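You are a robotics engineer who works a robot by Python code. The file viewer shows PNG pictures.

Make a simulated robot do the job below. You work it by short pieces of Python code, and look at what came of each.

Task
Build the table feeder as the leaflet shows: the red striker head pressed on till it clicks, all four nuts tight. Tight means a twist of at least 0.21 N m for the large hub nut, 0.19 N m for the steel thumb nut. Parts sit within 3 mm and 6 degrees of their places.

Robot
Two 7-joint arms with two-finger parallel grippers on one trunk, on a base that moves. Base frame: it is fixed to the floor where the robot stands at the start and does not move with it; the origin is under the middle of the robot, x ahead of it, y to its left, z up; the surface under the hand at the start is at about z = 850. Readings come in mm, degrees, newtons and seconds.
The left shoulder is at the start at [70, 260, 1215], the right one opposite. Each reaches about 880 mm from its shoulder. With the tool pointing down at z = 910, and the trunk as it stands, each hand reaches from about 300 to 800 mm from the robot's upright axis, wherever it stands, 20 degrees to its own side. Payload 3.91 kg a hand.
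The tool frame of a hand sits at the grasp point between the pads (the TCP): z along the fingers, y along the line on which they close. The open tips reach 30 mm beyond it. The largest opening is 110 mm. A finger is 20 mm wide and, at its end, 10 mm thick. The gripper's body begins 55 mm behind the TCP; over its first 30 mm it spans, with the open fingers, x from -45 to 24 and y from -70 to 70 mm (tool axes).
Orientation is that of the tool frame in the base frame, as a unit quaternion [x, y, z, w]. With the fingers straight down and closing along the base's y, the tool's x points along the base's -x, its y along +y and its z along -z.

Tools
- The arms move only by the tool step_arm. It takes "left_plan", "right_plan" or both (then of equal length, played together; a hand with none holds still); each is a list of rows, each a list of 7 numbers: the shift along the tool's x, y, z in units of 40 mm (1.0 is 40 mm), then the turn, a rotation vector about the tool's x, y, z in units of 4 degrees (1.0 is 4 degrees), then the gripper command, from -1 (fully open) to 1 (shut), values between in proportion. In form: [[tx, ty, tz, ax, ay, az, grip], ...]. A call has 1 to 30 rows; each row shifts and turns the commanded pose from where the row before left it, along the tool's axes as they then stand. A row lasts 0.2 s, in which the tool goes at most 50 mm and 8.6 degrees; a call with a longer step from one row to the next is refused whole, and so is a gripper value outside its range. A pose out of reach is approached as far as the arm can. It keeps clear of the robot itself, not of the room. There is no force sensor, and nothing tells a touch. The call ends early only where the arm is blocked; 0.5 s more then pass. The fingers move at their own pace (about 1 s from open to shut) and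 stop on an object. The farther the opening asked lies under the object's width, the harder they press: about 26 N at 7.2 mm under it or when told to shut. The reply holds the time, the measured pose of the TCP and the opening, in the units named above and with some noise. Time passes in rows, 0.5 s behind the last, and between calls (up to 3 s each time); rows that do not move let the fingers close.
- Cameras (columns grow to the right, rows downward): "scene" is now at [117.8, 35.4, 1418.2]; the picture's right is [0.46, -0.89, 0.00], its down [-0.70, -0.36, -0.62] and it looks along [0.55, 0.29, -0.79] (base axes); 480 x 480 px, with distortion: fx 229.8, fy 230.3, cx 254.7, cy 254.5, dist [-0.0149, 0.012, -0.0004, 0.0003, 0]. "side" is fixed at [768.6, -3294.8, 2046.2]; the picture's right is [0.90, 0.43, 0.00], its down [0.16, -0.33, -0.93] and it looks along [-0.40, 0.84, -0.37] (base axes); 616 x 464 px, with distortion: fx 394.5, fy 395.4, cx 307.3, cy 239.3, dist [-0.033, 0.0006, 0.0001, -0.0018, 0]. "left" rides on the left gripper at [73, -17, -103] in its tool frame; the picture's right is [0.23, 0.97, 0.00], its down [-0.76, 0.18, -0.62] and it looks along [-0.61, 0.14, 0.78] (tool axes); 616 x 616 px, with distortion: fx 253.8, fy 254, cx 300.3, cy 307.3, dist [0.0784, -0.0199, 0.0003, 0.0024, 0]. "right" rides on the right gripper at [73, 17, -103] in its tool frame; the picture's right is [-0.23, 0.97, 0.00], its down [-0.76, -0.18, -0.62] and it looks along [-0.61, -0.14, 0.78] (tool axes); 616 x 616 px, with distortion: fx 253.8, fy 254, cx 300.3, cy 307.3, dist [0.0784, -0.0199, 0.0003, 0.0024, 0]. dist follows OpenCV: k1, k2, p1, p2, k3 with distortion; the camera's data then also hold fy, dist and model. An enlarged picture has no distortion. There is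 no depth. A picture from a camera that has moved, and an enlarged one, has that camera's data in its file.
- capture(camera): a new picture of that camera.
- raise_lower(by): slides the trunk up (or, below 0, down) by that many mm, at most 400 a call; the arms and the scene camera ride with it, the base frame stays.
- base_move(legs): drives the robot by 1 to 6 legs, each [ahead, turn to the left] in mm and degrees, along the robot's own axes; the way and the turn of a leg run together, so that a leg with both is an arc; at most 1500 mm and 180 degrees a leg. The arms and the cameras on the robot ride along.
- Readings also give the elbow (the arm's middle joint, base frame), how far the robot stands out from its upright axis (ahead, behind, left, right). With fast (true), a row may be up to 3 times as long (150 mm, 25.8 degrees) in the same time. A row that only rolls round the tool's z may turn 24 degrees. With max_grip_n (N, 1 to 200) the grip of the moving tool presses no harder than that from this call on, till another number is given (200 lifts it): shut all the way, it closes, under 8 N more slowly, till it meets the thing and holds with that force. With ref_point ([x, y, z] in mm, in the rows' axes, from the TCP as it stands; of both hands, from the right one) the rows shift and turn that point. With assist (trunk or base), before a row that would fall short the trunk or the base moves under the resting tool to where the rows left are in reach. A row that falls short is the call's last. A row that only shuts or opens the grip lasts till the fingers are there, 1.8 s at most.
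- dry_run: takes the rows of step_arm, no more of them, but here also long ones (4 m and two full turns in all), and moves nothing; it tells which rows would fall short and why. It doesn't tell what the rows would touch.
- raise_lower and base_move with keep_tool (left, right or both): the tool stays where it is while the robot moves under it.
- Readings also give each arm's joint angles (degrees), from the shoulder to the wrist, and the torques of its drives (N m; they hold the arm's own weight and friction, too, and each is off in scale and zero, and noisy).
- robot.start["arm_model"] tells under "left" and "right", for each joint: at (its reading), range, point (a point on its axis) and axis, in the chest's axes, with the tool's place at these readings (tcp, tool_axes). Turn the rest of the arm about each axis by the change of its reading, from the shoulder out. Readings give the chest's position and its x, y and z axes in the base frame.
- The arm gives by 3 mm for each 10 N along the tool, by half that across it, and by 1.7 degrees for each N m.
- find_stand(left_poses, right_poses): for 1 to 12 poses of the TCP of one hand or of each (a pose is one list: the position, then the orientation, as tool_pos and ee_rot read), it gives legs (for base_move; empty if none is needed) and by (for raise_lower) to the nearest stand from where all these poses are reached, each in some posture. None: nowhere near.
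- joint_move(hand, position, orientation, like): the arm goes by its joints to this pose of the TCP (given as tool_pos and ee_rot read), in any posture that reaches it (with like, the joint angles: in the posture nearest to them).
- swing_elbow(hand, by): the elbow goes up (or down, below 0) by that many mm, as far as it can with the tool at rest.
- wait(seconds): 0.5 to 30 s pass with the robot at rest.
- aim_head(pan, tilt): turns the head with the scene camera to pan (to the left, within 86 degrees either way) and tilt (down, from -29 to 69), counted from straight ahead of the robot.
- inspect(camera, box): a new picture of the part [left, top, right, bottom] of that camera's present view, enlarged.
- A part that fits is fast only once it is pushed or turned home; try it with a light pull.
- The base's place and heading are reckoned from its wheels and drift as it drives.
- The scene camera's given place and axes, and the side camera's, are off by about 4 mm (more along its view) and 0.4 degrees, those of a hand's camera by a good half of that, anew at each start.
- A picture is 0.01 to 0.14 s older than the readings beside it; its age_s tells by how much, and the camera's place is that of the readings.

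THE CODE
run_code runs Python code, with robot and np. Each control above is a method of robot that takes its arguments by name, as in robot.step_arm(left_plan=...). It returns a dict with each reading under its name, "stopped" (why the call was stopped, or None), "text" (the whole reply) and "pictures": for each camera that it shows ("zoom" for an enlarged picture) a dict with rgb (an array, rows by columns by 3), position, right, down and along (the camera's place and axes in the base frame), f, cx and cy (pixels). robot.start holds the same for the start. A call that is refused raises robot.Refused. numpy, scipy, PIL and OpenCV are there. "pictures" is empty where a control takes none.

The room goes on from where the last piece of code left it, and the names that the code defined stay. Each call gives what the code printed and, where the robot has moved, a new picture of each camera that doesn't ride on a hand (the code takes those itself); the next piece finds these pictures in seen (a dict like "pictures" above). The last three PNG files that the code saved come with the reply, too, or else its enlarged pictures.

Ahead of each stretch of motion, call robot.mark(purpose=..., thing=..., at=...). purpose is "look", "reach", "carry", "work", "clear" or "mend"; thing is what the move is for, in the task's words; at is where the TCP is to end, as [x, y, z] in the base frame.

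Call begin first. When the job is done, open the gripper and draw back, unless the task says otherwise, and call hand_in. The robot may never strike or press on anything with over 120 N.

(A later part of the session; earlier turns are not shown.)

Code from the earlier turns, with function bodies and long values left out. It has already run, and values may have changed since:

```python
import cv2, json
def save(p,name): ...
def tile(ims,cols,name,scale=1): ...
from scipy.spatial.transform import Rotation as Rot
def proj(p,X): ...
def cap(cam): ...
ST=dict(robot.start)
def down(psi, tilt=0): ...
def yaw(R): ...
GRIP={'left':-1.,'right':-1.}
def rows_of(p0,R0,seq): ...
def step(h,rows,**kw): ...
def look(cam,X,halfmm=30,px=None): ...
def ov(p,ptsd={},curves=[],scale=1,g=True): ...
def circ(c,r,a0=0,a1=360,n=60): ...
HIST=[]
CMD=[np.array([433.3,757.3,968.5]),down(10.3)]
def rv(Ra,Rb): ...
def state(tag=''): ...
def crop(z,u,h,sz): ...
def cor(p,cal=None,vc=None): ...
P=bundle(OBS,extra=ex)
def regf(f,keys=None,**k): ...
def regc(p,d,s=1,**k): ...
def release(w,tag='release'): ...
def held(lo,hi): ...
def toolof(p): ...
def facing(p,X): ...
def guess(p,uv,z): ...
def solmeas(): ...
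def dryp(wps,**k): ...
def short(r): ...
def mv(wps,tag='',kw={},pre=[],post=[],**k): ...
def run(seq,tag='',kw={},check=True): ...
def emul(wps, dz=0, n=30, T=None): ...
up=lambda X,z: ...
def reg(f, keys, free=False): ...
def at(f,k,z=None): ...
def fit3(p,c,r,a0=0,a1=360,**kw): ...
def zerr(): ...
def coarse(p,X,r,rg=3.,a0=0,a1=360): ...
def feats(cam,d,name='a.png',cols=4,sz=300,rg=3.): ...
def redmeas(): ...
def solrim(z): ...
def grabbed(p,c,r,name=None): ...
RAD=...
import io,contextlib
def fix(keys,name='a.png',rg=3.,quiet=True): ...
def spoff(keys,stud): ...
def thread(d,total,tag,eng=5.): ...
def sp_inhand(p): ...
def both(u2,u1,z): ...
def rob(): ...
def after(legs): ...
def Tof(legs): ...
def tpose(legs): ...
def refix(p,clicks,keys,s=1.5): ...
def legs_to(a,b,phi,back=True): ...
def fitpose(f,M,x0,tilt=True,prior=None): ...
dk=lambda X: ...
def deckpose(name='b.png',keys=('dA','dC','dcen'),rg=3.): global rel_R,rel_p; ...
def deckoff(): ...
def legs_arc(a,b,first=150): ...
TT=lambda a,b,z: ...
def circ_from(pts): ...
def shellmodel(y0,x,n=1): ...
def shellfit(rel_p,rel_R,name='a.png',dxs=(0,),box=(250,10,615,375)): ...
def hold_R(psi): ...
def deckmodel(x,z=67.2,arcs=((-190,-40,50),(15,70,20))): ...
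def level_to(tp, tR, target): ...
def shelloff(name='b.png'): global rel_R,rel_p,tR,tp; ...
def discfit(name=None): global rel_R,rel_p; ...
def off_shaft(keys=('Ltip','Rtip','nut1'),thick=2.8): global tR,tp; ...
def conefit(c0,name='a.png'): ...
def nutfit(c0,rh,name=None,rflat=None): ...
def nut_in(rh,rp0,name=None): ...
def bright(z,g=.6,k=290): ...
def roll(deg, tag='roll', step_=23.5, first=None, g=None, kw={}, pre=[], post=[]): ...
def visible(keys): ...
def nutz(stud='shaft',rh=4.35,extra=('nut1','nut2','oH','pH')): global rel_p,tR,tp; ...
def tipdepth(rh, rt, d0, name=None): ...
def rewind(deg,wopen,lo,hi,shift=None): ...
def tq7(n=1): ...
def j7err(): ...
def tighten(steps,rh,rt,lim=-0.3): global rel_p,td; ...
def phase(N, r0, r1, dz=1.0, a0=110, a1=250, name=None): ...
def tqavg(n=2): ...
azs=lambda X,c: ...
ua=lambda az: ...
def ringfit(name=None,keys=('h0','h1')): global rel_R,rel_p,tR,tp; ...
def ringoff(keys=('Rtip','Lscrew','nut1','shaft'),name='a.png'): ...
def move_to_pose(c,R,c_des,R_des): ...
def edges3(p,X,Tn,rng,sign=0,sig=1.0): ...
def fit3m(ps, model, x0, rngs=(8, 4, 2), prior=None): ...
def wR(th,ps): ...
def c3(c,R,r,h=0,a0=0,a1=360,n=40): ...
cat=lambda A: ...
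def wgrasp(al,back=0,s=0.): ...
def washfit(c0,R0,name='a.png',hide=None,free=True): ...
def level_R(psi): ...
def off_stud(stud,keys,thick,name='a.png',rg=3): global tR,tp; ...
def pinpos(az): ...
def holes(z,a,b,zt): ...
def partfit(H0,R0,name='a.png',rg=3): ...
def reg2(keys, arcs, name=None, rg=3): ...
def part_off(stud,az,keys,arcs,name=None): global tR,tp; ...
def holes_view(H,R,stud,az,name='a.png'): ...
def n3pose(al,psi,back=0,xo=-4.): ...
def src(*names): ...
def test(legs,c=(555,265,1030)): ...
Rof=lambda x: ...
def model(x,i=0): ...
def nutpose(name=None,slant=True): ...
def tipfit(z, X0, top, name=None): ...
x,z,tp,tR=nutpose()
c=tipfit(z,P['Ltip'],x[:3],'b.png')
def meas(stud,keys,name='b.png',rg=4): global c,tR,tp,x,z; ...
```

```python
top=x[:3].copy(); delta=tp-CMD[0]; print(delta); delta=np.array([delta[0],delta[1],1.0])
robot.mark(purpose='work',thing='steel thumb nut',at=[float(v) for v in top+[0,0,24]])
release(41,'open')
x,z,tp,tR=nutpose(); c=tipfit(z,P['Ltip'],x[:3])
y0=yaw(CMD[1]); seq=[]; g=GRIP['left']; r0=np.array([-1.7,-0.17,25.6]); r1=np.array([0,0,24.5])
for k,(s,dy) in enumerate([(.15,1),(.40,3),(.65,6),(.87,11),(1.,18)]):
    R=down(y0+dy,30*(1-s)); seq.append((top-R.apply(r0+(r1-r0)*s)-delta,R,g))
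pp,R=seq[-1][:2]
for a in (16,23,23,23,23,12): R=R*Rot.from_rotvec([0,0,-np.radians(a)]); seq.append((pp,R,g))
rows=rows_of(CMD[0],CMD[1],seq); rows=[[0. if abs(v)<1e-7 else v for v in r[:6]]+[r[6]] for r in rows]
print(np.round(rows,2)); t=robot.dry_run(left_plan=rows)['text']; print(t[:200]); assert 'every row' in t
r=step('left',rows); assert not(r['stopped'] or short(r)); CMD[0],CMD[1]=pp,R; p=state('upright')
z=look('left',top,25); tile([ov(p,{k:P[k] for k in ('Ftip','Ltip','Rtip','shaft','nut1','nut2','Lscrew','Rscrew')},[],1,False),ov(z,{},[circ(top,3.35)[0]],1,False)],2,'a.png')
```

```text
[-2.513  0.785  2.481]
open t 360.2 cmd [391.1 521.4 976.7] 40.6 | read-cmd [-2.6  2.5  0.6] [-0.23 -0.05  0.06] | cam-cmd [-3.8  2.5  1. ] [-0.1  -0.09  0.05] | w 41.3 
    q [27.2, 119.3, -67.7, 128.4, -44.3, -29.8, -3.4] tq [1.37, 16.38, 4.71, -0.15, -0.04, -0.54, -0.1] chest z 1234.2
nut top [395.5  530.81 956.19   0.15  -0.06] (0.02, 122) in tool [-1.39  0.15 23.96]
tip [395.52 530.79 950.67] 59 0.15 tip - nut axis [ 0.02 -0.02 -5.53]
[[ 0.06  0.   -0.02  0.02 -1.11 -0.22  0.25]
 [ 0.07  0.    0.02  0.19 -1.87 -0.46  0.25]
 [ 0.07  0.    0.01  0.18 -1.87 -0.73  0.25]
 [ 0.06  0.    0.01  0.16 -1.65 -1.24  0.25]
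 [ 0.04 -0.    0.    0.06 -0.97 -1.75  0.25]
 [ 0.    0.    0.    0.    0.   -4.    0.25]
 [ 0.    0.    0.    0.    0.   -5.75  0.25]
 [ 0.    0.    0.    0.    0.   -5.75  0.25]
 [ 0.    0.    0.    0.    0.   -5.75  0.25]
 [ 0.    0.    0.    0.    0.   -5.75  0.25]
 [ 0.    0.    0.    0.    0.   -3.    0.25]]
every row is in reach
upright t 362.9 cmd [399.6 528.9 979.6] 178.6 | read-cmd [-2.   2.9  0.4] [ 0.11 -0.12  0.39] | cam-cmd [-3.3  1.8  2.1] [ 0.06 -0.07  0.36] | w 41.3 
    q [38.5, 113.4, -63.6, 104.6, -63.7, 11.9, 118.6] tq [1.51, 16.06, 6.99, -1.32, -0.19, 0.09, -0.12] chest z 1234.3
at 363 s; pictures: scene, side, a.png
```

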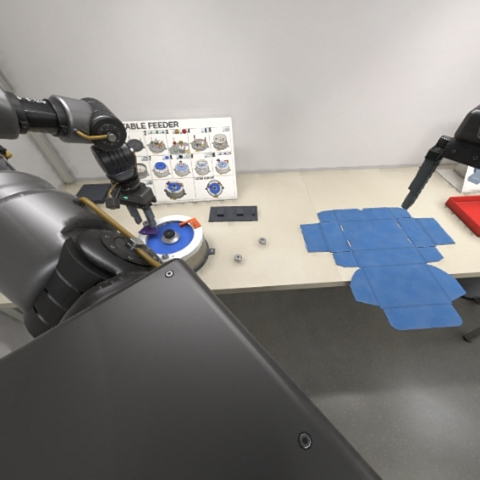

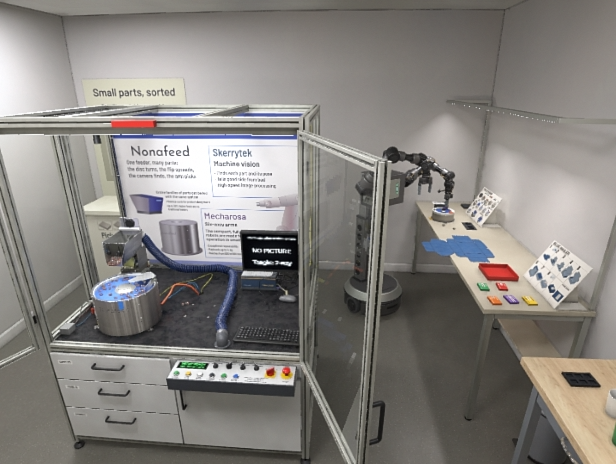

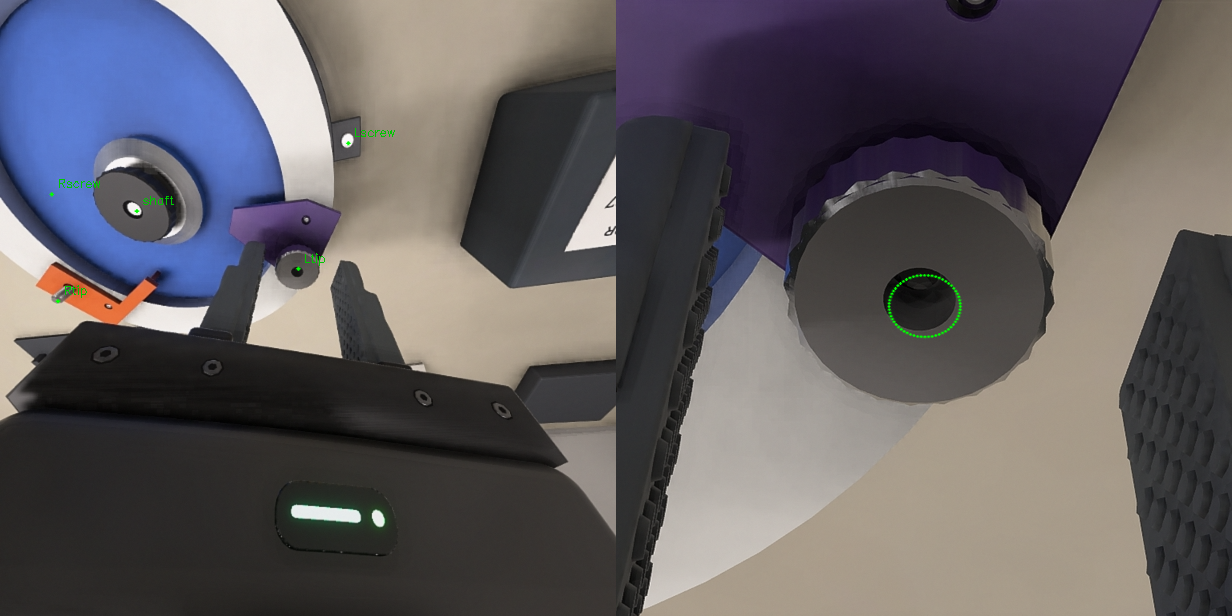

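```python
def nut_rel(rp0,name=None,rg=3,pr=True):
    # nut's top centre in the tool frame, from hole and rim (level nut)
    p=cap('left'); tp,tR=toolof(p); c0=tp+tR.apply(rp0); z=bright(look('left',c0,16)); y0=yaw(tR)
    c1,_=coarse(z,c0,3.35,rg); c1,e=fit3(z,c1,3.35,rngs=(5,3,2)); I=Rot.identity()
    model=lambda x,i=0:cat([c3(x,I,3.35),c3(x,I,11.63,0,y0-55,y0+55),c3(x,I,11.63,0,y0+125,y0+235)])
    x,e=fit3m([z],model,c1,rngs=(4,2,1.5)); r=tR.inv().apply(x-tp)
    if pr: print('nut in tool',np.round(r,2),e,'by hole',np.round(tR.inv().apply(c1-tp),2))
    if name: save(ov(z,{},[model(x)[0]],1.3,False),name)
    return r
f,(tp,tR)=fix(['shaft','Rtip','Lscrew'],rg=4)
rel_p=nut_rel(tR.inv().apply(top-tp),'b.png'); print('top',tp+tR.apply(rel_p)-P['Ltip'],'true-cmd',tp-CMD[0],'tilt',np.degrees(tR.apply([0,0,1.])[:2]))
td=tipdepth(3.35,1.98,5.4,'c.png')
```

```text
view [ 0.1  -0.01 -0.13  1.15  0.42 -0.61] res [0.4 0.4 0.5]
nut in tool [ 0.33 -1.77 24.66] (0.23, 117) by hole [ 0.54 -1.82 24.31]
top [-0.023 -0.237  5.668] true-cmd [-2.17   2.231  1.446] tilt [0.083 0.161]
tip depth [5.28] (0.29, 29)
at 363 s; pictures: a.png, b.png, c.png
```

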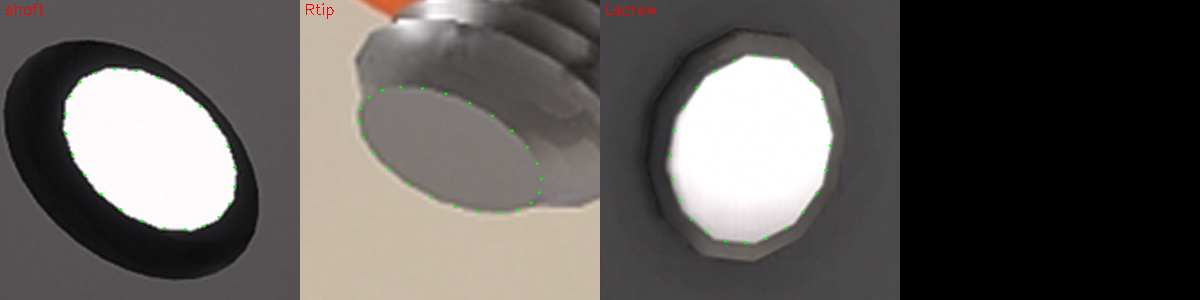

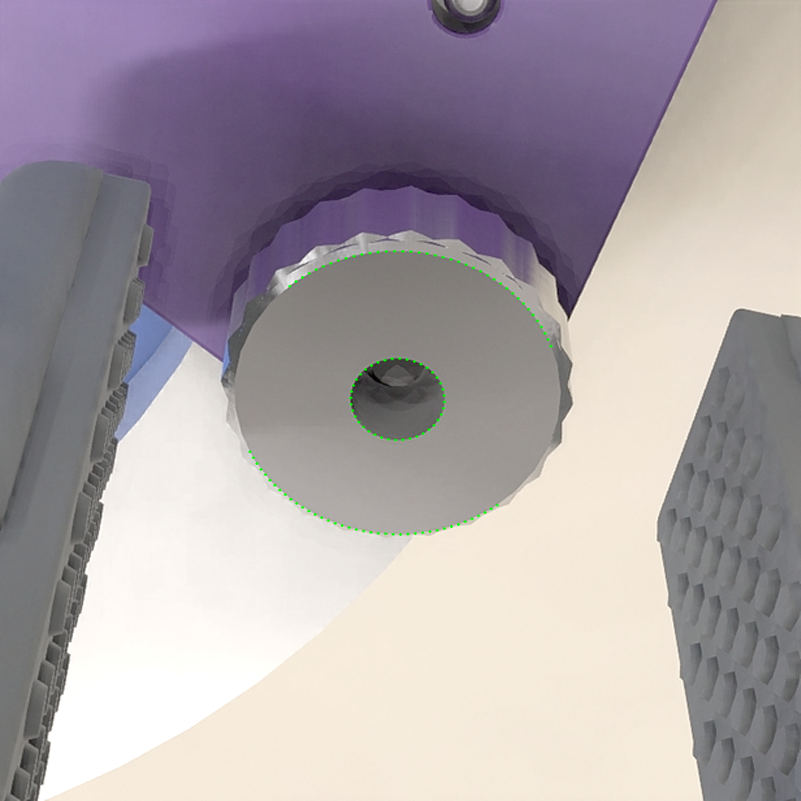

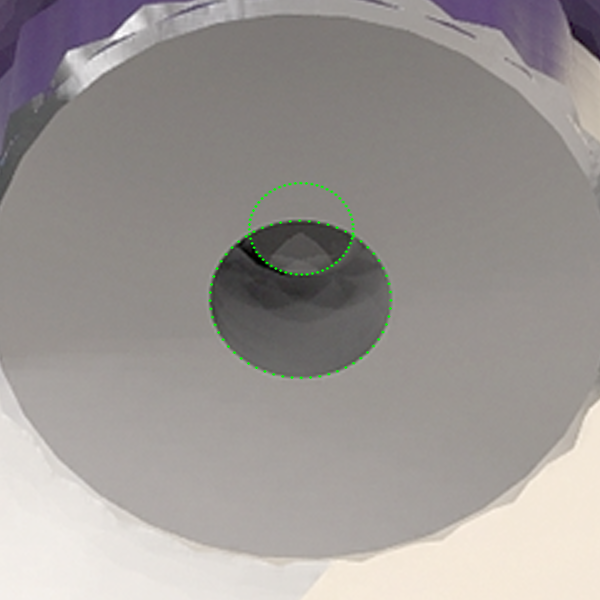

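```python
sh=tR.apply(rel_p-[0,-0.17,23.0]); sh[:2]*=.9; print(sh)
roll(-(162-ST['left_joint angles'][6]),'back',first=sh)
rel_p=nut_rel([0,0,23.2])
assert np.hypot(*rel_p[:2])<1.3
mv([],'close',post=[1.0]); held(21,27)
rel_p=nut_rel(rel_p); td=tipdepth(3.35,1.98,5.3)
```

```text
[-0.321 -1.429 -1.661]
back t 364.2 cmd [399.2 527.5 977.9] -138.0 | read-cmd [-2.   1.9 -0.6] [ 0.04 -0.11 -0.04] | cam-cmd [-2.   1.6  1.2] [ 0.07 -0.05  0.02] | w 41.3 
    q [43.8, 112.0, -65.1, 104.2, -67.7, 10.6, 160.9] tq [1.7, 15.42, 6.53, -1.02, -0.01, 0.08, -0.14] chest z 1233.1
nut in tool [ 0.55  0.9  22.23] (0.23, 113) by hole [ 0.81  0.82 21.82]
close t 365.0 cmd [399.2 527.5 977.9] -138.0 | read-cmd [-2.1  1.8 -0.2] [ 0.07  0.15 -0.04] | cam-cmd [-3.9  1.5  0.3] [ 0.05  0.03 -0.01] | w 23.3 
    q [43.8, 112.1, -65.2, 104.3, -67.7, 10.6, 161.0] tq [2.12, 15.61, 6.67, -0.78, 0.39, 0.06, -0.15] chest z 1233.1
nut in tool [ 0.21 -0.14 22.28] (0.24, 113) by hole [ 0.47 -0.21 21.87]
tip depth [5.14] (0.28, 23)
at 365 s; pictures: scene, side, 2457_zoom.png, 2462_zoom.png, 2465_zoom.png
```

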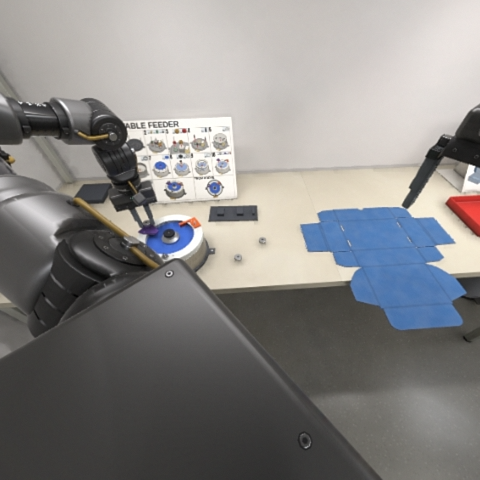

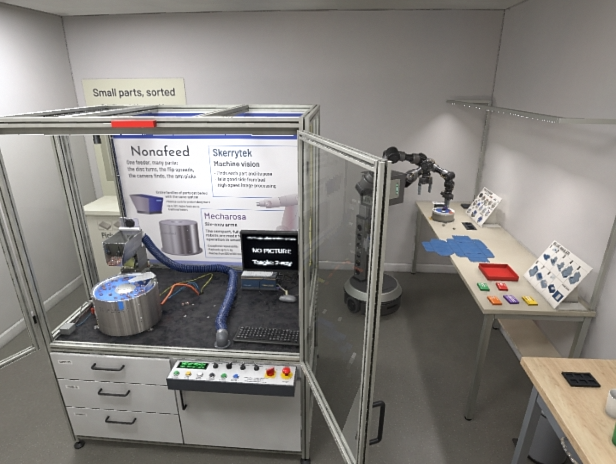

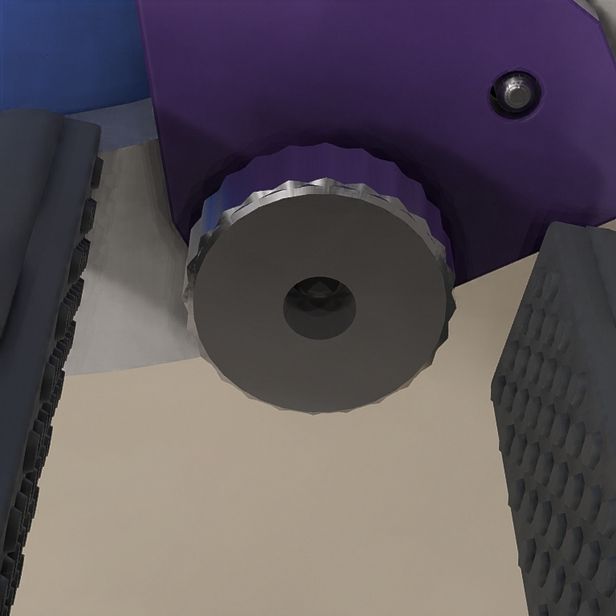

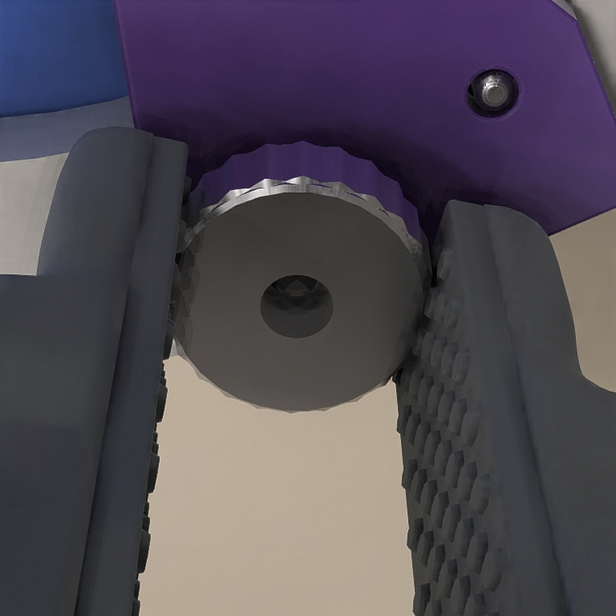

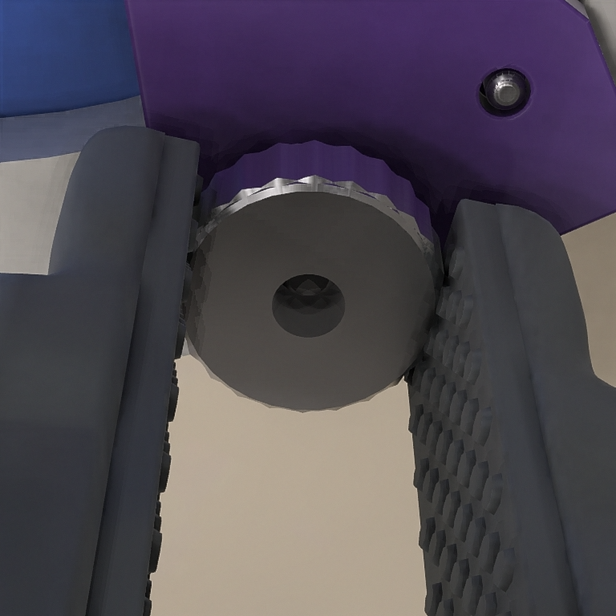

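```python
roll(322,'stroke 1',first=np.array([0,0,-1.3]))
rel_p=nut_rel(rel_p); td=tipdepth(3.35,1.98,4.3,'a.png'); print(tq7())
```

```text
stroke 1 t 368.4 cmd [399.2 527.5 976.6] -100.0 | read-cmd [-3.   2.1  0.6] [ 0.18  0.15 -0.21] | cam-cmd [-3.4  1.8  0.9] [ 0.2   0.07 -0.19] | w 23.3 
    q [4.9, 122.7, -58.0, 107.3, -33.1, 18.4, -151.4] tq [4.28, 20.59, 5.43, -1.67, 0.76, 0.56, -0.06] chest z 1232.9
nut in tool [ 0.2  -0.14 22.32] (0.24, 105) by hole [ 0.56 -0.22 21.73]
tip depth [4.34] (0.0, 29)
-0.06
at 368 s; pictures: scene, side, a.png
```

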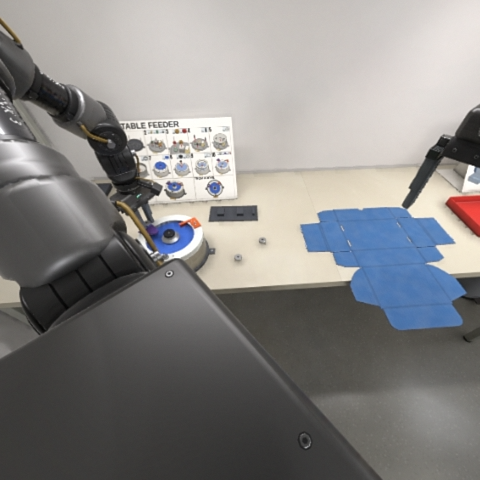

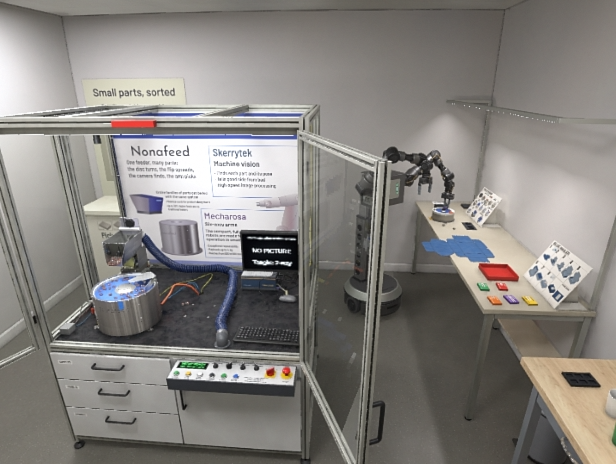

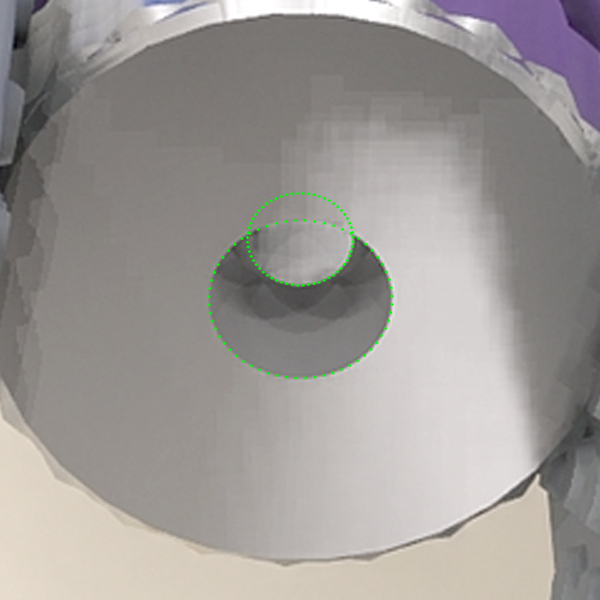

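```python
print(robot.start['arm_model']['left'].keys() if isinstance(robot.start['arm_model']['left'],dict) else '')
am=robot.start['arm_model']['left']; print(str(am)[:900])
print(ST["left joints allow a turn about the tool's z of"])
def tryroll(*degs):
    rows=[]
    for d in degs:
        n=int(np.ceil(abs(d)/24)); rows+=[[0,0,0,0,0,d/n/4,GRIP['left']]]*n
    return robot.dry_run(left_plan=rows)['text'][:170]
for d in ((10,),(20,),(30,),(40,),(-330,),(-340,),(-350,),(-330,350),(-335,355),(-340,360)): print(d,tryroll(*d))
```

```text
dict_keys(['at', 'range', 'point', 'axis', 'slides', 'tcp', 'tool_axes'])
{'at': [-14.79, 129.75, 10.8, 109.33, -68.28, 33.13, 125.03], 'range': [[-66.0, 170.0], [-23.0, 147.0], [-147.0, 147.0], [2.0, 144.0], [-84.0, 84.0], [-115.0, 115.0], [-172.0, 172.0]], 'point': [[69.8, 187.5, 0.1], [69.8, 259.8, 0.2], [88.4, 347.1, 70.4], [162.2, 547.0, 230.7], [380.6, 482.9, 175.8], [404.9, 517.6, 110.9], [404.9, 517.7, 55.9]], 'axis': [[0.0, -1.0, -0.0003], [0.9669, 0.0001, -0.2552], [-0.1632, -0.7686, -0.6185], [-0.0115, 0.6284, -0.7778], [-0.4806, -0.6856, -0.5468], [-0.8189, 0.574, 0.0001], [-0.0001, -0.0002, 1.0]], 'slides': [False, False, False, False, False, False, False], 'tcp': [404.9, 517.7, -79.1], 'tool_axes': [[-1.0, 0.0, -0.0001], [0.0, 1.0, 0.0002], [0.0001, 0.0002, -1.0]]}
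[20.0, -330.0]
(10,) every row is in reach
(20,) every row is in reach
(30,) every row is in reach
(40,) every row is in reach
(-330,) every row is in reach
(-340,) every row is in reach
(-350,) left hand would fall short: row 15 (row 15: joint 5, 7 at its end (1 is at the shoulder); short by 2.0 mm and 12.0 degrees; another posture of the arm reaches the last po
(-330, 350) every row is in reach
(-335, 355) every row is in reach
(-340, 360) every row is in reach
at 368 s; pictures: scene, side
```

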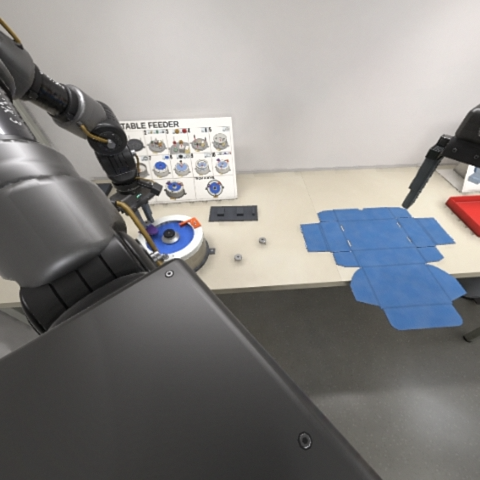

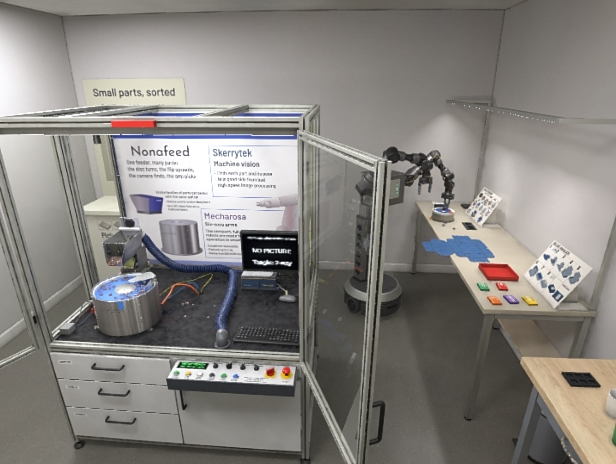

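```python
def cycle(back,fwd,dz=-0.95,tag='stroke',wopen=36):
    global rel_p,td
    release(wopen,'open'); roll(-back,'back'); r=nut_rel(rel_p)
    off=r-[0.2,-0.15,r[2]]
    if abs(off[0])>1.1 or abs(off[1])>2.0:
        tR_=toolof(cap('left'))[1]; mv([(CMD[0]+tR_.apply(off)*.7,None,1.0)],'centre+close',post=[1.0])
    else: mv([],'close',post=[1.0])
    held(21,27); rel_p=nut_rel(r*[1,0,1])
    roll(fwd,tag,first=np.array([0,0,dz]) if dz else None)
    rel_p=nut_rel(rel_p); td=tipdepth(3.35,1.98,td-fwd/360,'a.png'); print('tq7',tq7())
cycle(326,348,dz=0,tag='stroke 2')
```

```text
open t 369.4 cmd [399.2 527.5 976.6] -100.0 | read-cmd [-2.2  1.7  0.5] [0.09 0.07 0.2 ] | cam-cmd [-2.3  1.9  2.4] [0.11 0.11 0.1 ] | w 36.3 
    q [4.9, 122.6, -57.9, 107.1, -33.2, 18.5, -151.1] tq [4.25, 19.93, 3.91, -2.45, -0.16, 0.01, -0.02] chest z 1232.9
back t 372.7 cmd [399.2 527.5 976.6] -134.0 | read-cmd [-2.5  1.3  0.2] [-0.11 -0.04  0.18] | cam-cmd [-3.2  1.8  1.4] [0.05 0.02 0.18] | w 36.3 
    q [45.7, 111.5, -66.8, 104.1, -68.0, 9.8, 164.9] tq [0.9, 14.39, 7.26, -0.61, -0.22, 0.02, -0.06] chest z 1237.5
nut in tool [ 0.2   0.73 21.94] (0.24, 114) by hole [ 0.36  0.69 21.72]
close t 373.5 cmd [399.2 527.5 976.6] -134.0 | read-cmd [-2.5  2.3  1.2] [0.21 0.09 0.18] | cam-cmd [-2.2  1.7  2.5] [ 0.16 -0.07  0.15] | w 22.3 
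    q [45.5, 111.5, -66.6, 104.0, -68.2, 9.8, 164.9] tq [2.22, 14.07, 7.0, -0.42, 0.57, 0.23, -0.15] chest z 1237.4
nut in tool [ 0.54 -0.16 22.71] (0.25, 113) by hole [ 0.75 -0.21 22.4 ]
stroke 2 t 377.3 cmd [399.2 527.5 976.6] -122.0 | read-cmd [-2.5  2.4 -0.2] [-0.06  0.1  -0.18] | cam-cmd [-2.9  1.4  1.7] [ 0.03  0.13 -0.16] | w 21.9 
    q [2.2, 123.4, -58.3, 107.1, -29.9, 18.9, -172.5] tq [4.36, 20.41, 5.6, -2.15, 0.77, 0.33, -0.12] chest z 1234.9
nut in tool [ 1.11 -0.16 22.77] (0.24, 105) by hole [ 1.36 -0.22 22.4 ]
tip depth [3.37] (0.16, 30)
tq7 -0.12
at 377 s; pictures: scene, side, a.png
```

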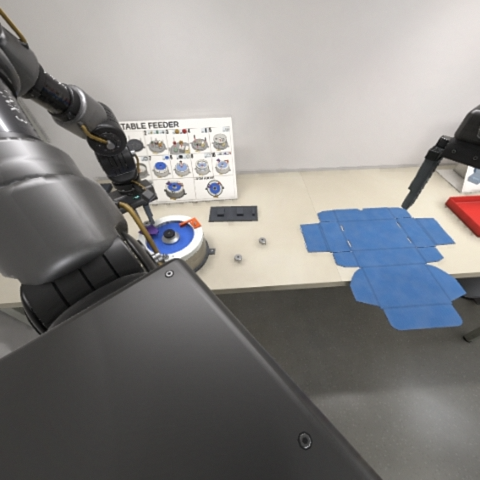

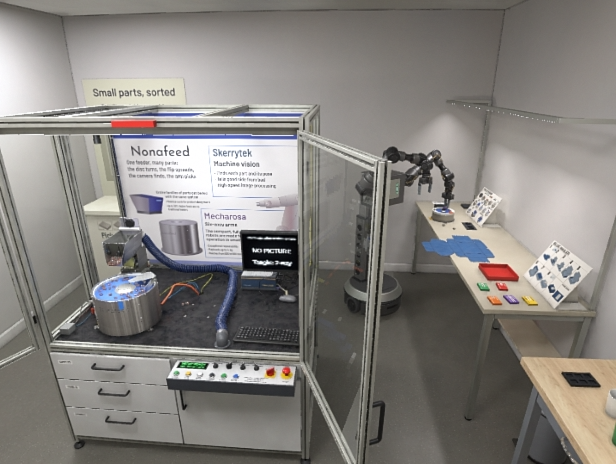

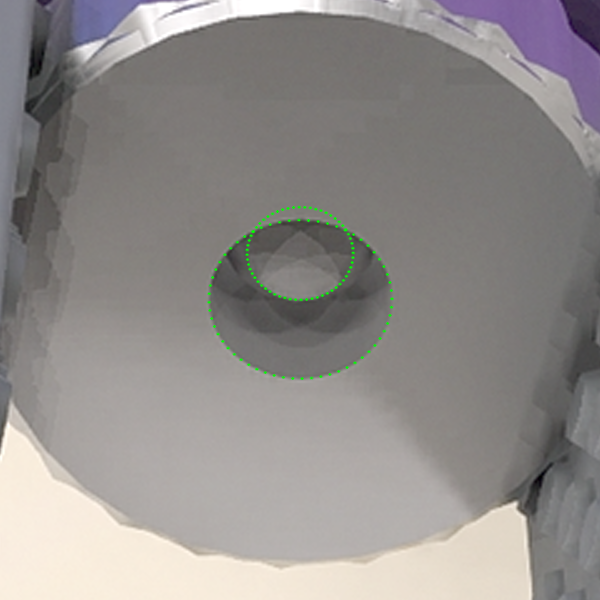

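```python
cycle(346,342,dz=-0.7,tag='stroke 3')
assert td<2.7 and tq7()>-.25
cycle(342,342,tag='stroke 4')
assert td<1.8 and tq7()>-.25
cycle(342,342,tag='stroke 5')
```

```text
open t 378.1 cmd [399.2 527.5 976.6] -122.0 | read-cmd [-0.6  2.   2. ] [-0.01  0.26  0.17] | cam-cmd [-2.   0.9  1.8] [-0.1   0.15  0.14] | w 35.9 
    q [2.2, 123.4, -58.1, 107.1, -30.1, 19.1, -172.2] tq [4.76, 20.09, 3.02, -2.49, -0.15, 0.09, -0.07] chest z 1233.5
back t 381.7 cmd [399.2 527.5 976.6] -136.0 | read-cmd [-0.5  1.9  1.6] [0.11 0.04 0.17] | cam-cmd [-3.2  0.8  0.8] [ 0.08 -0.07  0.07] | w 35.9 
    q [44.2, 111.8, -65.7, 104.1, -67.5, 10.2, 163.1] tq [2.4, 14.52, 6.72, -1.15, -0.05, 0.09, -0.11] chest z 1233.8
nut in tool [ 1.04  0.86 23.31] (0.25, 116) by hole [ 1.25  0.8  22.98]
close t 382.5 cmd [399.2 527.5 976.6] -136.0 | read-cmd [-2.6  2.5  0.8] [0.11 0.04 0.17] | cam-cmd [-3.2  1.5  1.8] [0.04 0.01 0.25] | w 23.1 
    q [44.2, 111.9, -65.7, 104.1, -67.5, 10.3, 163.1] tq [1.96, 14.75, 7.99, -0.74, 0.56, 0.13, -0.05] chest z 1233.8
nut in tool [ 0.66 -0.14 23.38] (0.24, 113) by hole [ 0.95 -0.22 22.93]
stroke 3 t 386.2 cmd [399.2 527.5 975.9] -118.0 | read-cmd [-2.6  1.4 -0.2] [0.1  0.06 0.02] | cam-cmd [-3.5  2.   2.2] [ 0.1  -0.03 -0.25] | w 23.1 
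    q [2.2, 123.4, -58.2, 107.4, -29.9, 18.4, -168.5] tq [4.72, 20.59, 4.87, -1.98, 0.78, 0.36, -0.16] chest z 1234.5
nut in tool [ 0.67 -0.15 23.34] (0.24, 98) by hole [ 0.97 -0.23 22.87]
tip depth [2.44] (0.11, 30)
tq7 -0.16
open t 387.0 cmd [399.2 527.5 975.9] -118.0 | read-cmd [-2.3  1.2  1.9] [0.1  0.06 0.02] | cam-cmd [-2.1  0.8  2.1] [ 0.09 -0.09  0.29] | w 36.1 
    q [2.2, 123.4, -58.1, 107.3, -30.1, 18.5, -168.1] tq [4.82, 20.15, 3.16, -2.45, -0.13, 0.03, -0.01] chest z 1234.5
back t 390.6 cmd [399.2 527.5 975.9] -136.0 | read-cmd [-2.6  2.5  1.2] [ 0.19 -0.17  0.22] | cam-cmd [-3.9  1.   2.3] [ 0.06 -0.26  0.27] | w 36.1 
    q [44.2, 112.1, -65.7, 104.3, -67.5, 10.4, 163.0] tq [1.37, 14.8, 6.9, -1.01, -0.06, 0.14, -0.18] chest z 1232.0
nut in tool [ 0.43 -0.54 24.03] (0.24, 110) by hole [ 0.72 -0.62 23.57]
close t 391.4 cmd [399.2 527.5 975.9] -136.0 | read-cmd [-2.8  2.1  0.7] [-0.06 -0.15  0.07] | cam-cmd [-4.1  0.5  1.8] [-0.   -0.3   0.22] | w 23.1 
    q [44.3, 112.2, -65.8, 104.4, -67.3, 10.4, 163.0] tq [1.45, 16.48, 6.66, -0.62, -0.25, 0.01, -0.12] chest z 1232.0
nut in tool [ 0.19 -0.19 23.64] (0.24, 110) by hole [ 0.36 -0.23 23.39]
stroke 4 t 395.0 cmd [399.2 527.5 974.9] -118.0 | read-cmd [-2.9  1.3  0.2] [-0.16  0.04  0.02] | cam-cmd [-2.8  0.5  1.2] [-0.13 -0.08 -0.15] | w 22.6 
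    q [3.1, 123.0, -58.5, 107.3, -30.5, 18.4, -168.8] tq [3.59, 20.49, 3.86, -2.21, 0.11, 0.07, -0.12] chest z 1234.3
nut in tool [-0.18 -0.17 23.63] (0.22, 100) by hole [ 0.01 -0.22 23.34]
tip depth [1.49] (0.05, 30)
tq7 -0.12
open t 395.9 cmd [399.2 527.5 974.9] -118.0 | read-cmd [-2.4 -0.2  2.2] [-0.16  0.04  0.02] | cam-cmd [-2.3  1.4  1.2] [-0.12 -0.11 -0.18] | w 36.7 
    q [3.0, 123.0, -58.3, 107.3, -30.6, 18.5, -168.7] tq [3.59, 20.79, 3.55, -2.27, -0.13, 0.09, -0.05] chest z 1234.3
back t 399.4 cmd [399.2 527.5 974.9] -136.0 | read-cmd [-2.4  0.1  2.6] [ 0.15 -0.06 -0.04] | cam-cmd [-3.2  0.3  2.3] [ 0.04 -0.06  0.08] | w 36.7 
    q [45.2, 111.6, -66.3, 104.1, -68.0, 10.0, 162.8] tq [1.52, 14.47, 7.23, -1.22, -0.2, 0.08, -0.12] chest z 1234.2
nut in tool [-0.08  0.63 24.14] (0.2, 108) by hole [ 0.06  0.59 23.93]
close t 400.2 cmd [399.2 527.5 974.9] -136.0 | read-cmd [-3.4  1.1  1.8] [ 0.26 -0.02 -0.04] | cam-cmd [-3.4  0.8  2. ] [ 0.14 -0.01  0.04] | w 22.8 
    q [45.1, 111.7, -66.4, 104.2, -67.9, 9.9, 162.9] tq [2.37, 14.87, 6.69, -0.55, 0.36, 0.32, -0.09] chest z 1234.2
nut in tool [-0.23 -0.15 24.07] (0.22, 108) by hole [-0.06 -0.19 23.82]
stroke 5 t 404.3 cmd [399.2 527.5 974. ] -118.0 | read-cmd [-3.1  2.9  0.5] [-0.06  0.1   0.28] | cam-cmd [-2.5  1.7  2.2] [ 0.01 -0.    0.29] | w 21.9 
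    q [3.4, 122.8, -58.4, 107.1, -31.2, 18.3, -168.6] tq [5.32, 20.63, 5.07, -2.32, 0.74, 0.15, -0.31] chest z 1233.8
nut in tool [ 0.9  -0.15 23.11] (0.25, 105) by hole [ 1.06 -0.2  22.9 ]
tip depth [1.21] (0.06, 30)
tq7 -0.31
at 404 s; pictures: scene, side, a.png
```

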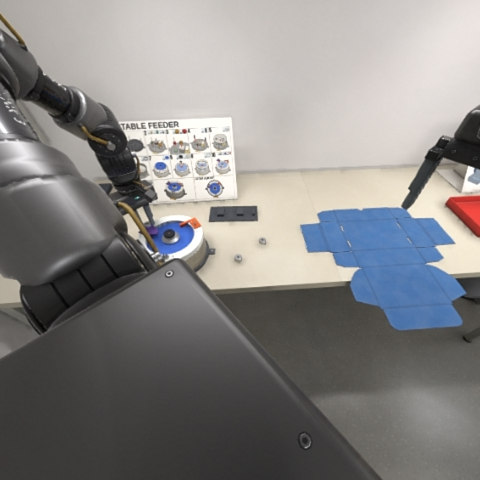

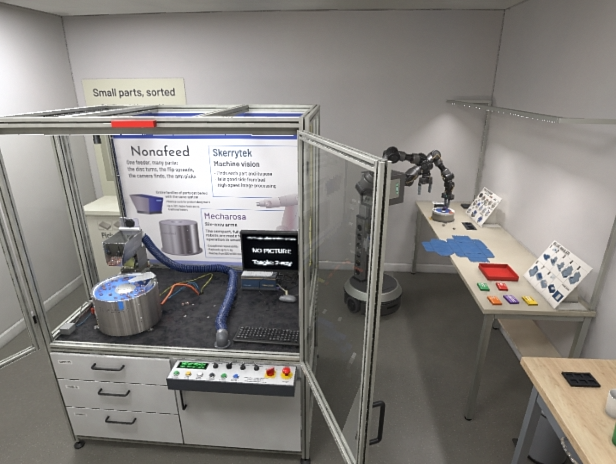

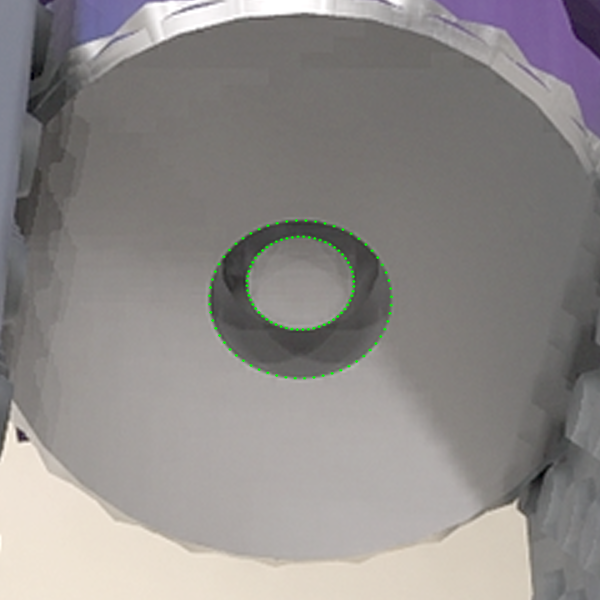

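```python
r=robot.capture(camera='left'); print(r.keys()); print(r['text'][:400])
zs=look('scene',P['Ltip']-[0,0,6],20); p=cap('left'); zl=look('left',P['Ltip']-[0,0,8],40)
tile([cv2.resize(bright(zs)['rgb'],(616,616),interpolation=cv2.INTER_CUBIC),bright(zl)],2,'a.png'); save(ov(p,{k:P[k] for k in ('Ftip','Ltip','Rtip','shaft','nut1','nut2','Lscrew','Rscrew')},[],1.3,False),'b.png')
```

```text
dict_keys(['stopped', 'text', 'taken', 'pictures'])
taken
at 404 s; pictures: a.png, b.png
```

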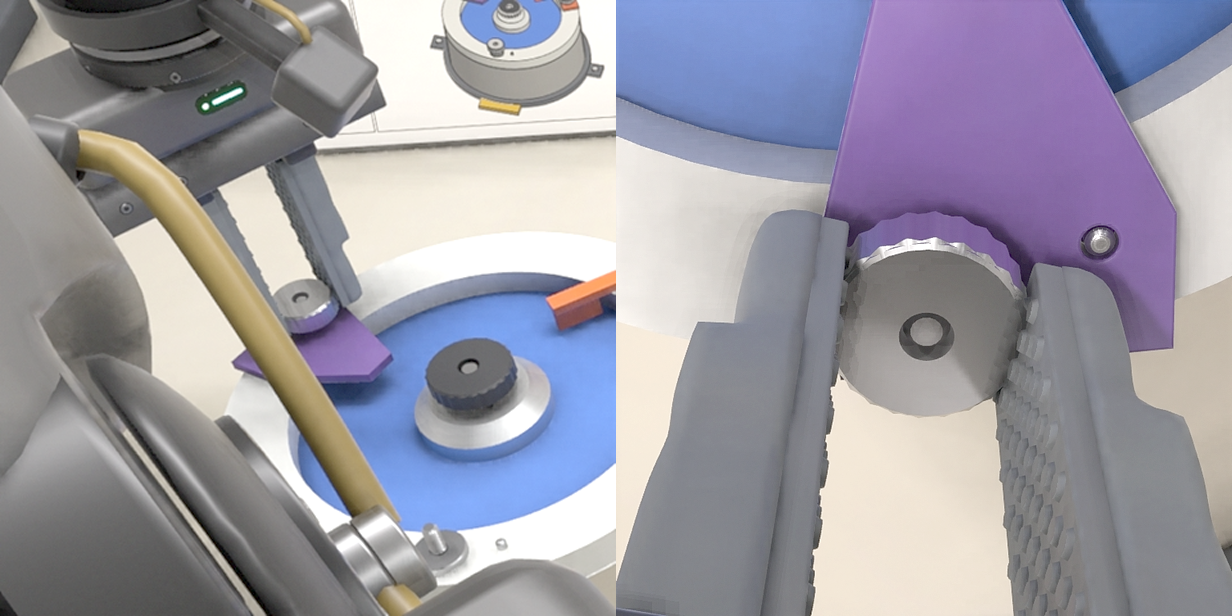

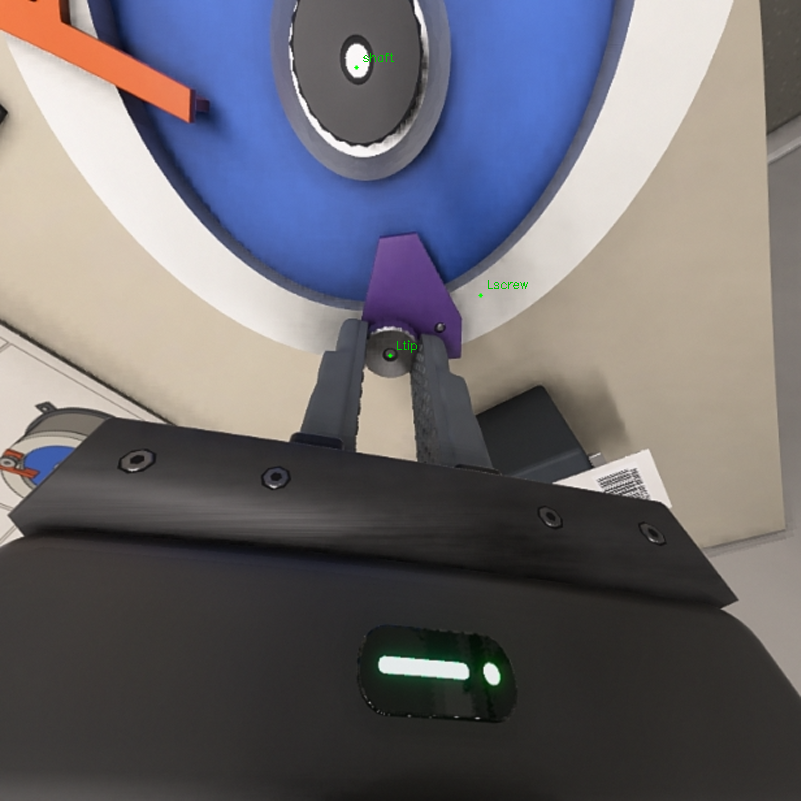

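```python
print(tqavg(4), ST['left_joint angles'], ST['left_width'])
free=[(h['tag'],h['q'][6],h['tq'][6]) for h in HIST[-26:]]
for q in free: print(q)
z1=look('scene',P['nut1']-[0,0,6],20); z2=look('scene',P['nut2']-[0,0,6],20)
tile([crop(z1,proj(cor(z1),P['nut1']-[0,0,6])[0],45,500),crop(z2,proj(cor(z2),P['nut2']-[0,0,6])[0],45,500)],2,'a.png')
```

```text
(np.float64(0.131), [-0.31, -0.25, -0.19, -0.24, -0.07]) [3.5, 122.8, -58.5, 107.1, -31.1, 18.5, -168.8] 21.9
('after base', 11.6, 0.03)
('hover L', -2.9, -0.06)
('align', -2.7, -0.14)
('insert', -3.2, 0.0)
('insert', -3.4, -0.17)
('open', -3.4, -0.1)
('upright', 118.6, -0.12)
('back', 160.9, -0.14)
('close', 161.0, -0.15)
('stroke 1', -151.4, -0.06)
('open', -151.1, -0.02)
('back', 164.9, -0.06)
('close', 164.9, -0.15)
('stroke 2', -172.5, -0.12)
('open', -172.2, -0.07)
('back', 163.1, -0.11)
('close', 163.1, -0.05)
('stroke 3', -168.5, -0.16)
('open', -168.1, -0.01)
('back', 163.0, -0.18)
('close', 163.0, -0.12)
('stroke 4', -168.8, -0.12)
('open', -168.7, -0.05)
('back', 162.8, -0.12)
('close', 162.9, -0.09)
('stroke 5', -168.6, -0.31)
at 406 s; pictures: scene, side, a.png
```

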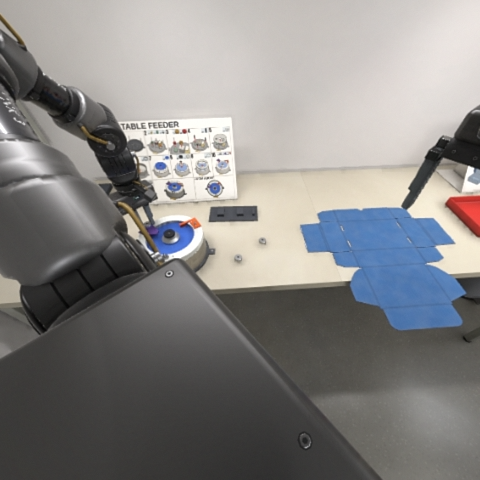

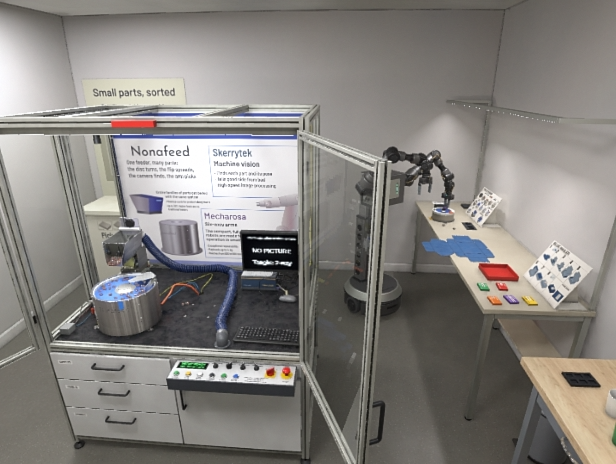

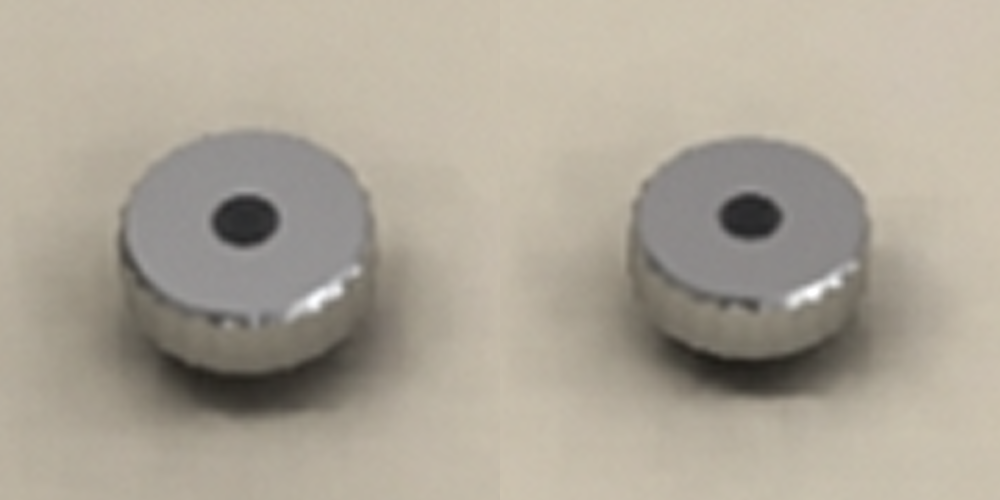

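```python
release(36,'open'); roll(-70,'back'); r=nut_rel(rel_p)
off=r-[0.2,-0.15,22.6]; tR=toolof(cap('left'))[1]; sh=tR.apply(off)*[.7,.7,1]; print(sh)
mv([(CMD[0]+sh,None,1.0)],'close',post=[1.0]); held(21,27); rel_p=nut_rel([0.2,-.15,22.8]); td=tipdepth(3.35,1.98,1.2)
print(phase(None,11.9,13.2,dz=1.0,name='a.png'))
def tstep(a):
    global rel_p,td
    b=io.StringIO()
    with contextlib.redirect_stdout(b): roll(a,'tighten'); rel_p=nut_rel(rel_p); td=tipdepth(3.35,1.98,td)
    print('turn',a,'j7',ST['left_joint angles'][6],'tq7',tq7(),'depth %.2f'%td,'w',ST['left_width'],'in tool',np.round(rel_p,2),'phase',phase(24,11.9,13.2))
tstep(4); tstep(4)
```

```text
open t 407.1 cmd [399.2 527.5 974. ] -118.0 | read-cmd [-1.7  0.9  0.8] [-0.16  0.04  0.12] | cam-cmd [-1.9  0.6 -0.1] [-0.14 -0.04  0.1 ] | w 35.9 
    q [3.4, 122.7, -58.3, 107.0, -31.1, 18.5, -168.7] tq [4.89, 20.39, 3.28, -2.11, -0.06, 0.05, -0.11] chest z 1235.5
back t 408.3 cmd [399.2 527.5 974. ] -48.0 | read-cmd [-1.9  2.5  1.6] [-0.3  -0.12  0.37] | cam-cmd [-2.9  2.6  2.9] [-0.22 -0.05  0.31] | w 35.9 
    q [12.9, 119.6, -58.8, 106.3, -40.9, 17.0, -101.6] tq [3.65, 20.42, 5.35, -2.02, -0.13, 0.09, -0.06] chest z 1235.5
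nut in tool [ 0.21  0.74 22.49] (0.29, 89) by hole [-0.05  0.82 23.13]
[-0.456 -0.422  0.109]
close t 409.3 cmd [398.8 527.1 974.1] -48.0 | read-cmd [-1.5  2.   1. ] [-0.3  -0.12 -0.14] | cam-cmd [-3.   1.5  2. ] [-0.39 -0.07 -0.07] | w 23.3 
    q [12.8, 119.7, -58.9, 106.5, -40.7, 17.0, -102.0] tq [3.15, 20.4, 4.71, -2.84, -0.03, 0.04, -0.12] chest z 1235.5
nut in tool [-0.01 -0.14 23.24] (0.26, 97) by hole [ 0.09 -0.16 23.11]
tip depth [1.2] (0.13, 30)
(24, 3.03, 0.038)
turn 4 j7 -105.3 tq7 -0.32 depth 1.20 w 23.3 in tool [-0.66 -0.13 23.33] phase (24, -2.54, 0.011)
turn 4 j7 -109.3 tq7 -0.24 depth 1.19 w 23.2 in tool [-0.73 -0.11 23.45] phase (24, -7.12, 0.049)
at 410 s; pictures: scene, side, a.png
```

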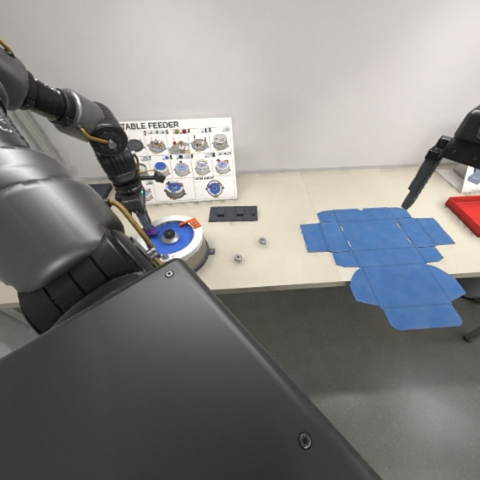

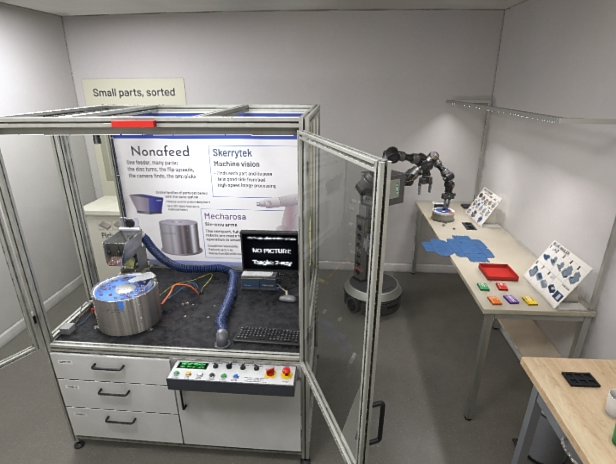

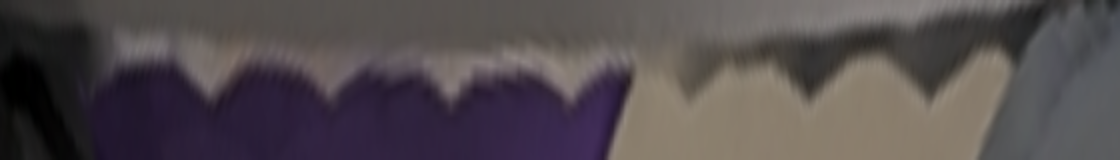

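```python
print([(h['tag'],h['tq'][6],round(float(rv(h['cam'][1],h['cmd'][1])[2]),2),round(float(rv(h['read'][1],h['cmd'][1])[2]),2)) for h in HIST[-8:]])
def probe(n,a=1.5,kw={}):
    out=[]
    for i in range(n):
        b=io.StringIO()
        with contextlib.redirect_stdout(b): roll(a,'probe',kw=kw)
        h=HIST[-1]; out.append((tq7(),rv(h['cam'][1],h['cmd'][1])[2],rv(h['read'][1],h['cmd'][1])[2],ST['left_width'],ST['left_joint angles'][6]))
    out=np.array(out); print(np.round(out,2)); print('mean',np.round(out.mean(0),3)); return out
o=probe(4,kw=dict(max_grip_n=200))
old=[(h['tq'][6],rv(h['cam'][1],h['cmd'][1])[2]) for h in HIST if h['tag'] in('tighten',)]; print(np.round(old,2))
A=[h['tq'][6] for h in HIST if h['tag'].startswith('stroke')]; print(A)
A=np.array([h['tq'][6] for h in HIST if h['tag'] in('open','back')]); print(A.mean(),A.std(),len(A))
```

```text
[('back', -0.12, 0.08, -0.04), ('close', -0.09, 0.04, -0.04), ('stroke 5', -0.31, 0.29, 0.28), ('open', -0.11, 0.1, 0.12), ('back', -0.06, 0.31, 0.37), ('close', -0.12, -0.07, -0.14), ('tighten', -0.32, 0.5, 0.58), ('tighten', -0.24, 0.28, 0.22)]
[[  -0.14    0.51    0.39   23.1  -110.5 ]
 [  -0.15    0.07    0.2    22.8  -112.1 ]
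 [  -0.07    0.26    0.36   22.9  -113.4 ]
 [  -0.1     0.47    0.43   22.8  -114.8 ]]
mean [  -0.115    0.329    0.343   22.9   -112.7  ]
[[-0.1   0.08]
 [-0.15  0.02]
 [-0.31  0.5 ]
 [-0.58  1.04]
 [-0.32  0.5 ]
 [-0.24  0.28]]
[-0.16, -0.06, -0.07, -0.04, -0.06, -0.12, -0.16, -0.12, -0.31]
-0.08333333333333334 0.04358898943540673 18
at 412 s; pictures: scene, side
```

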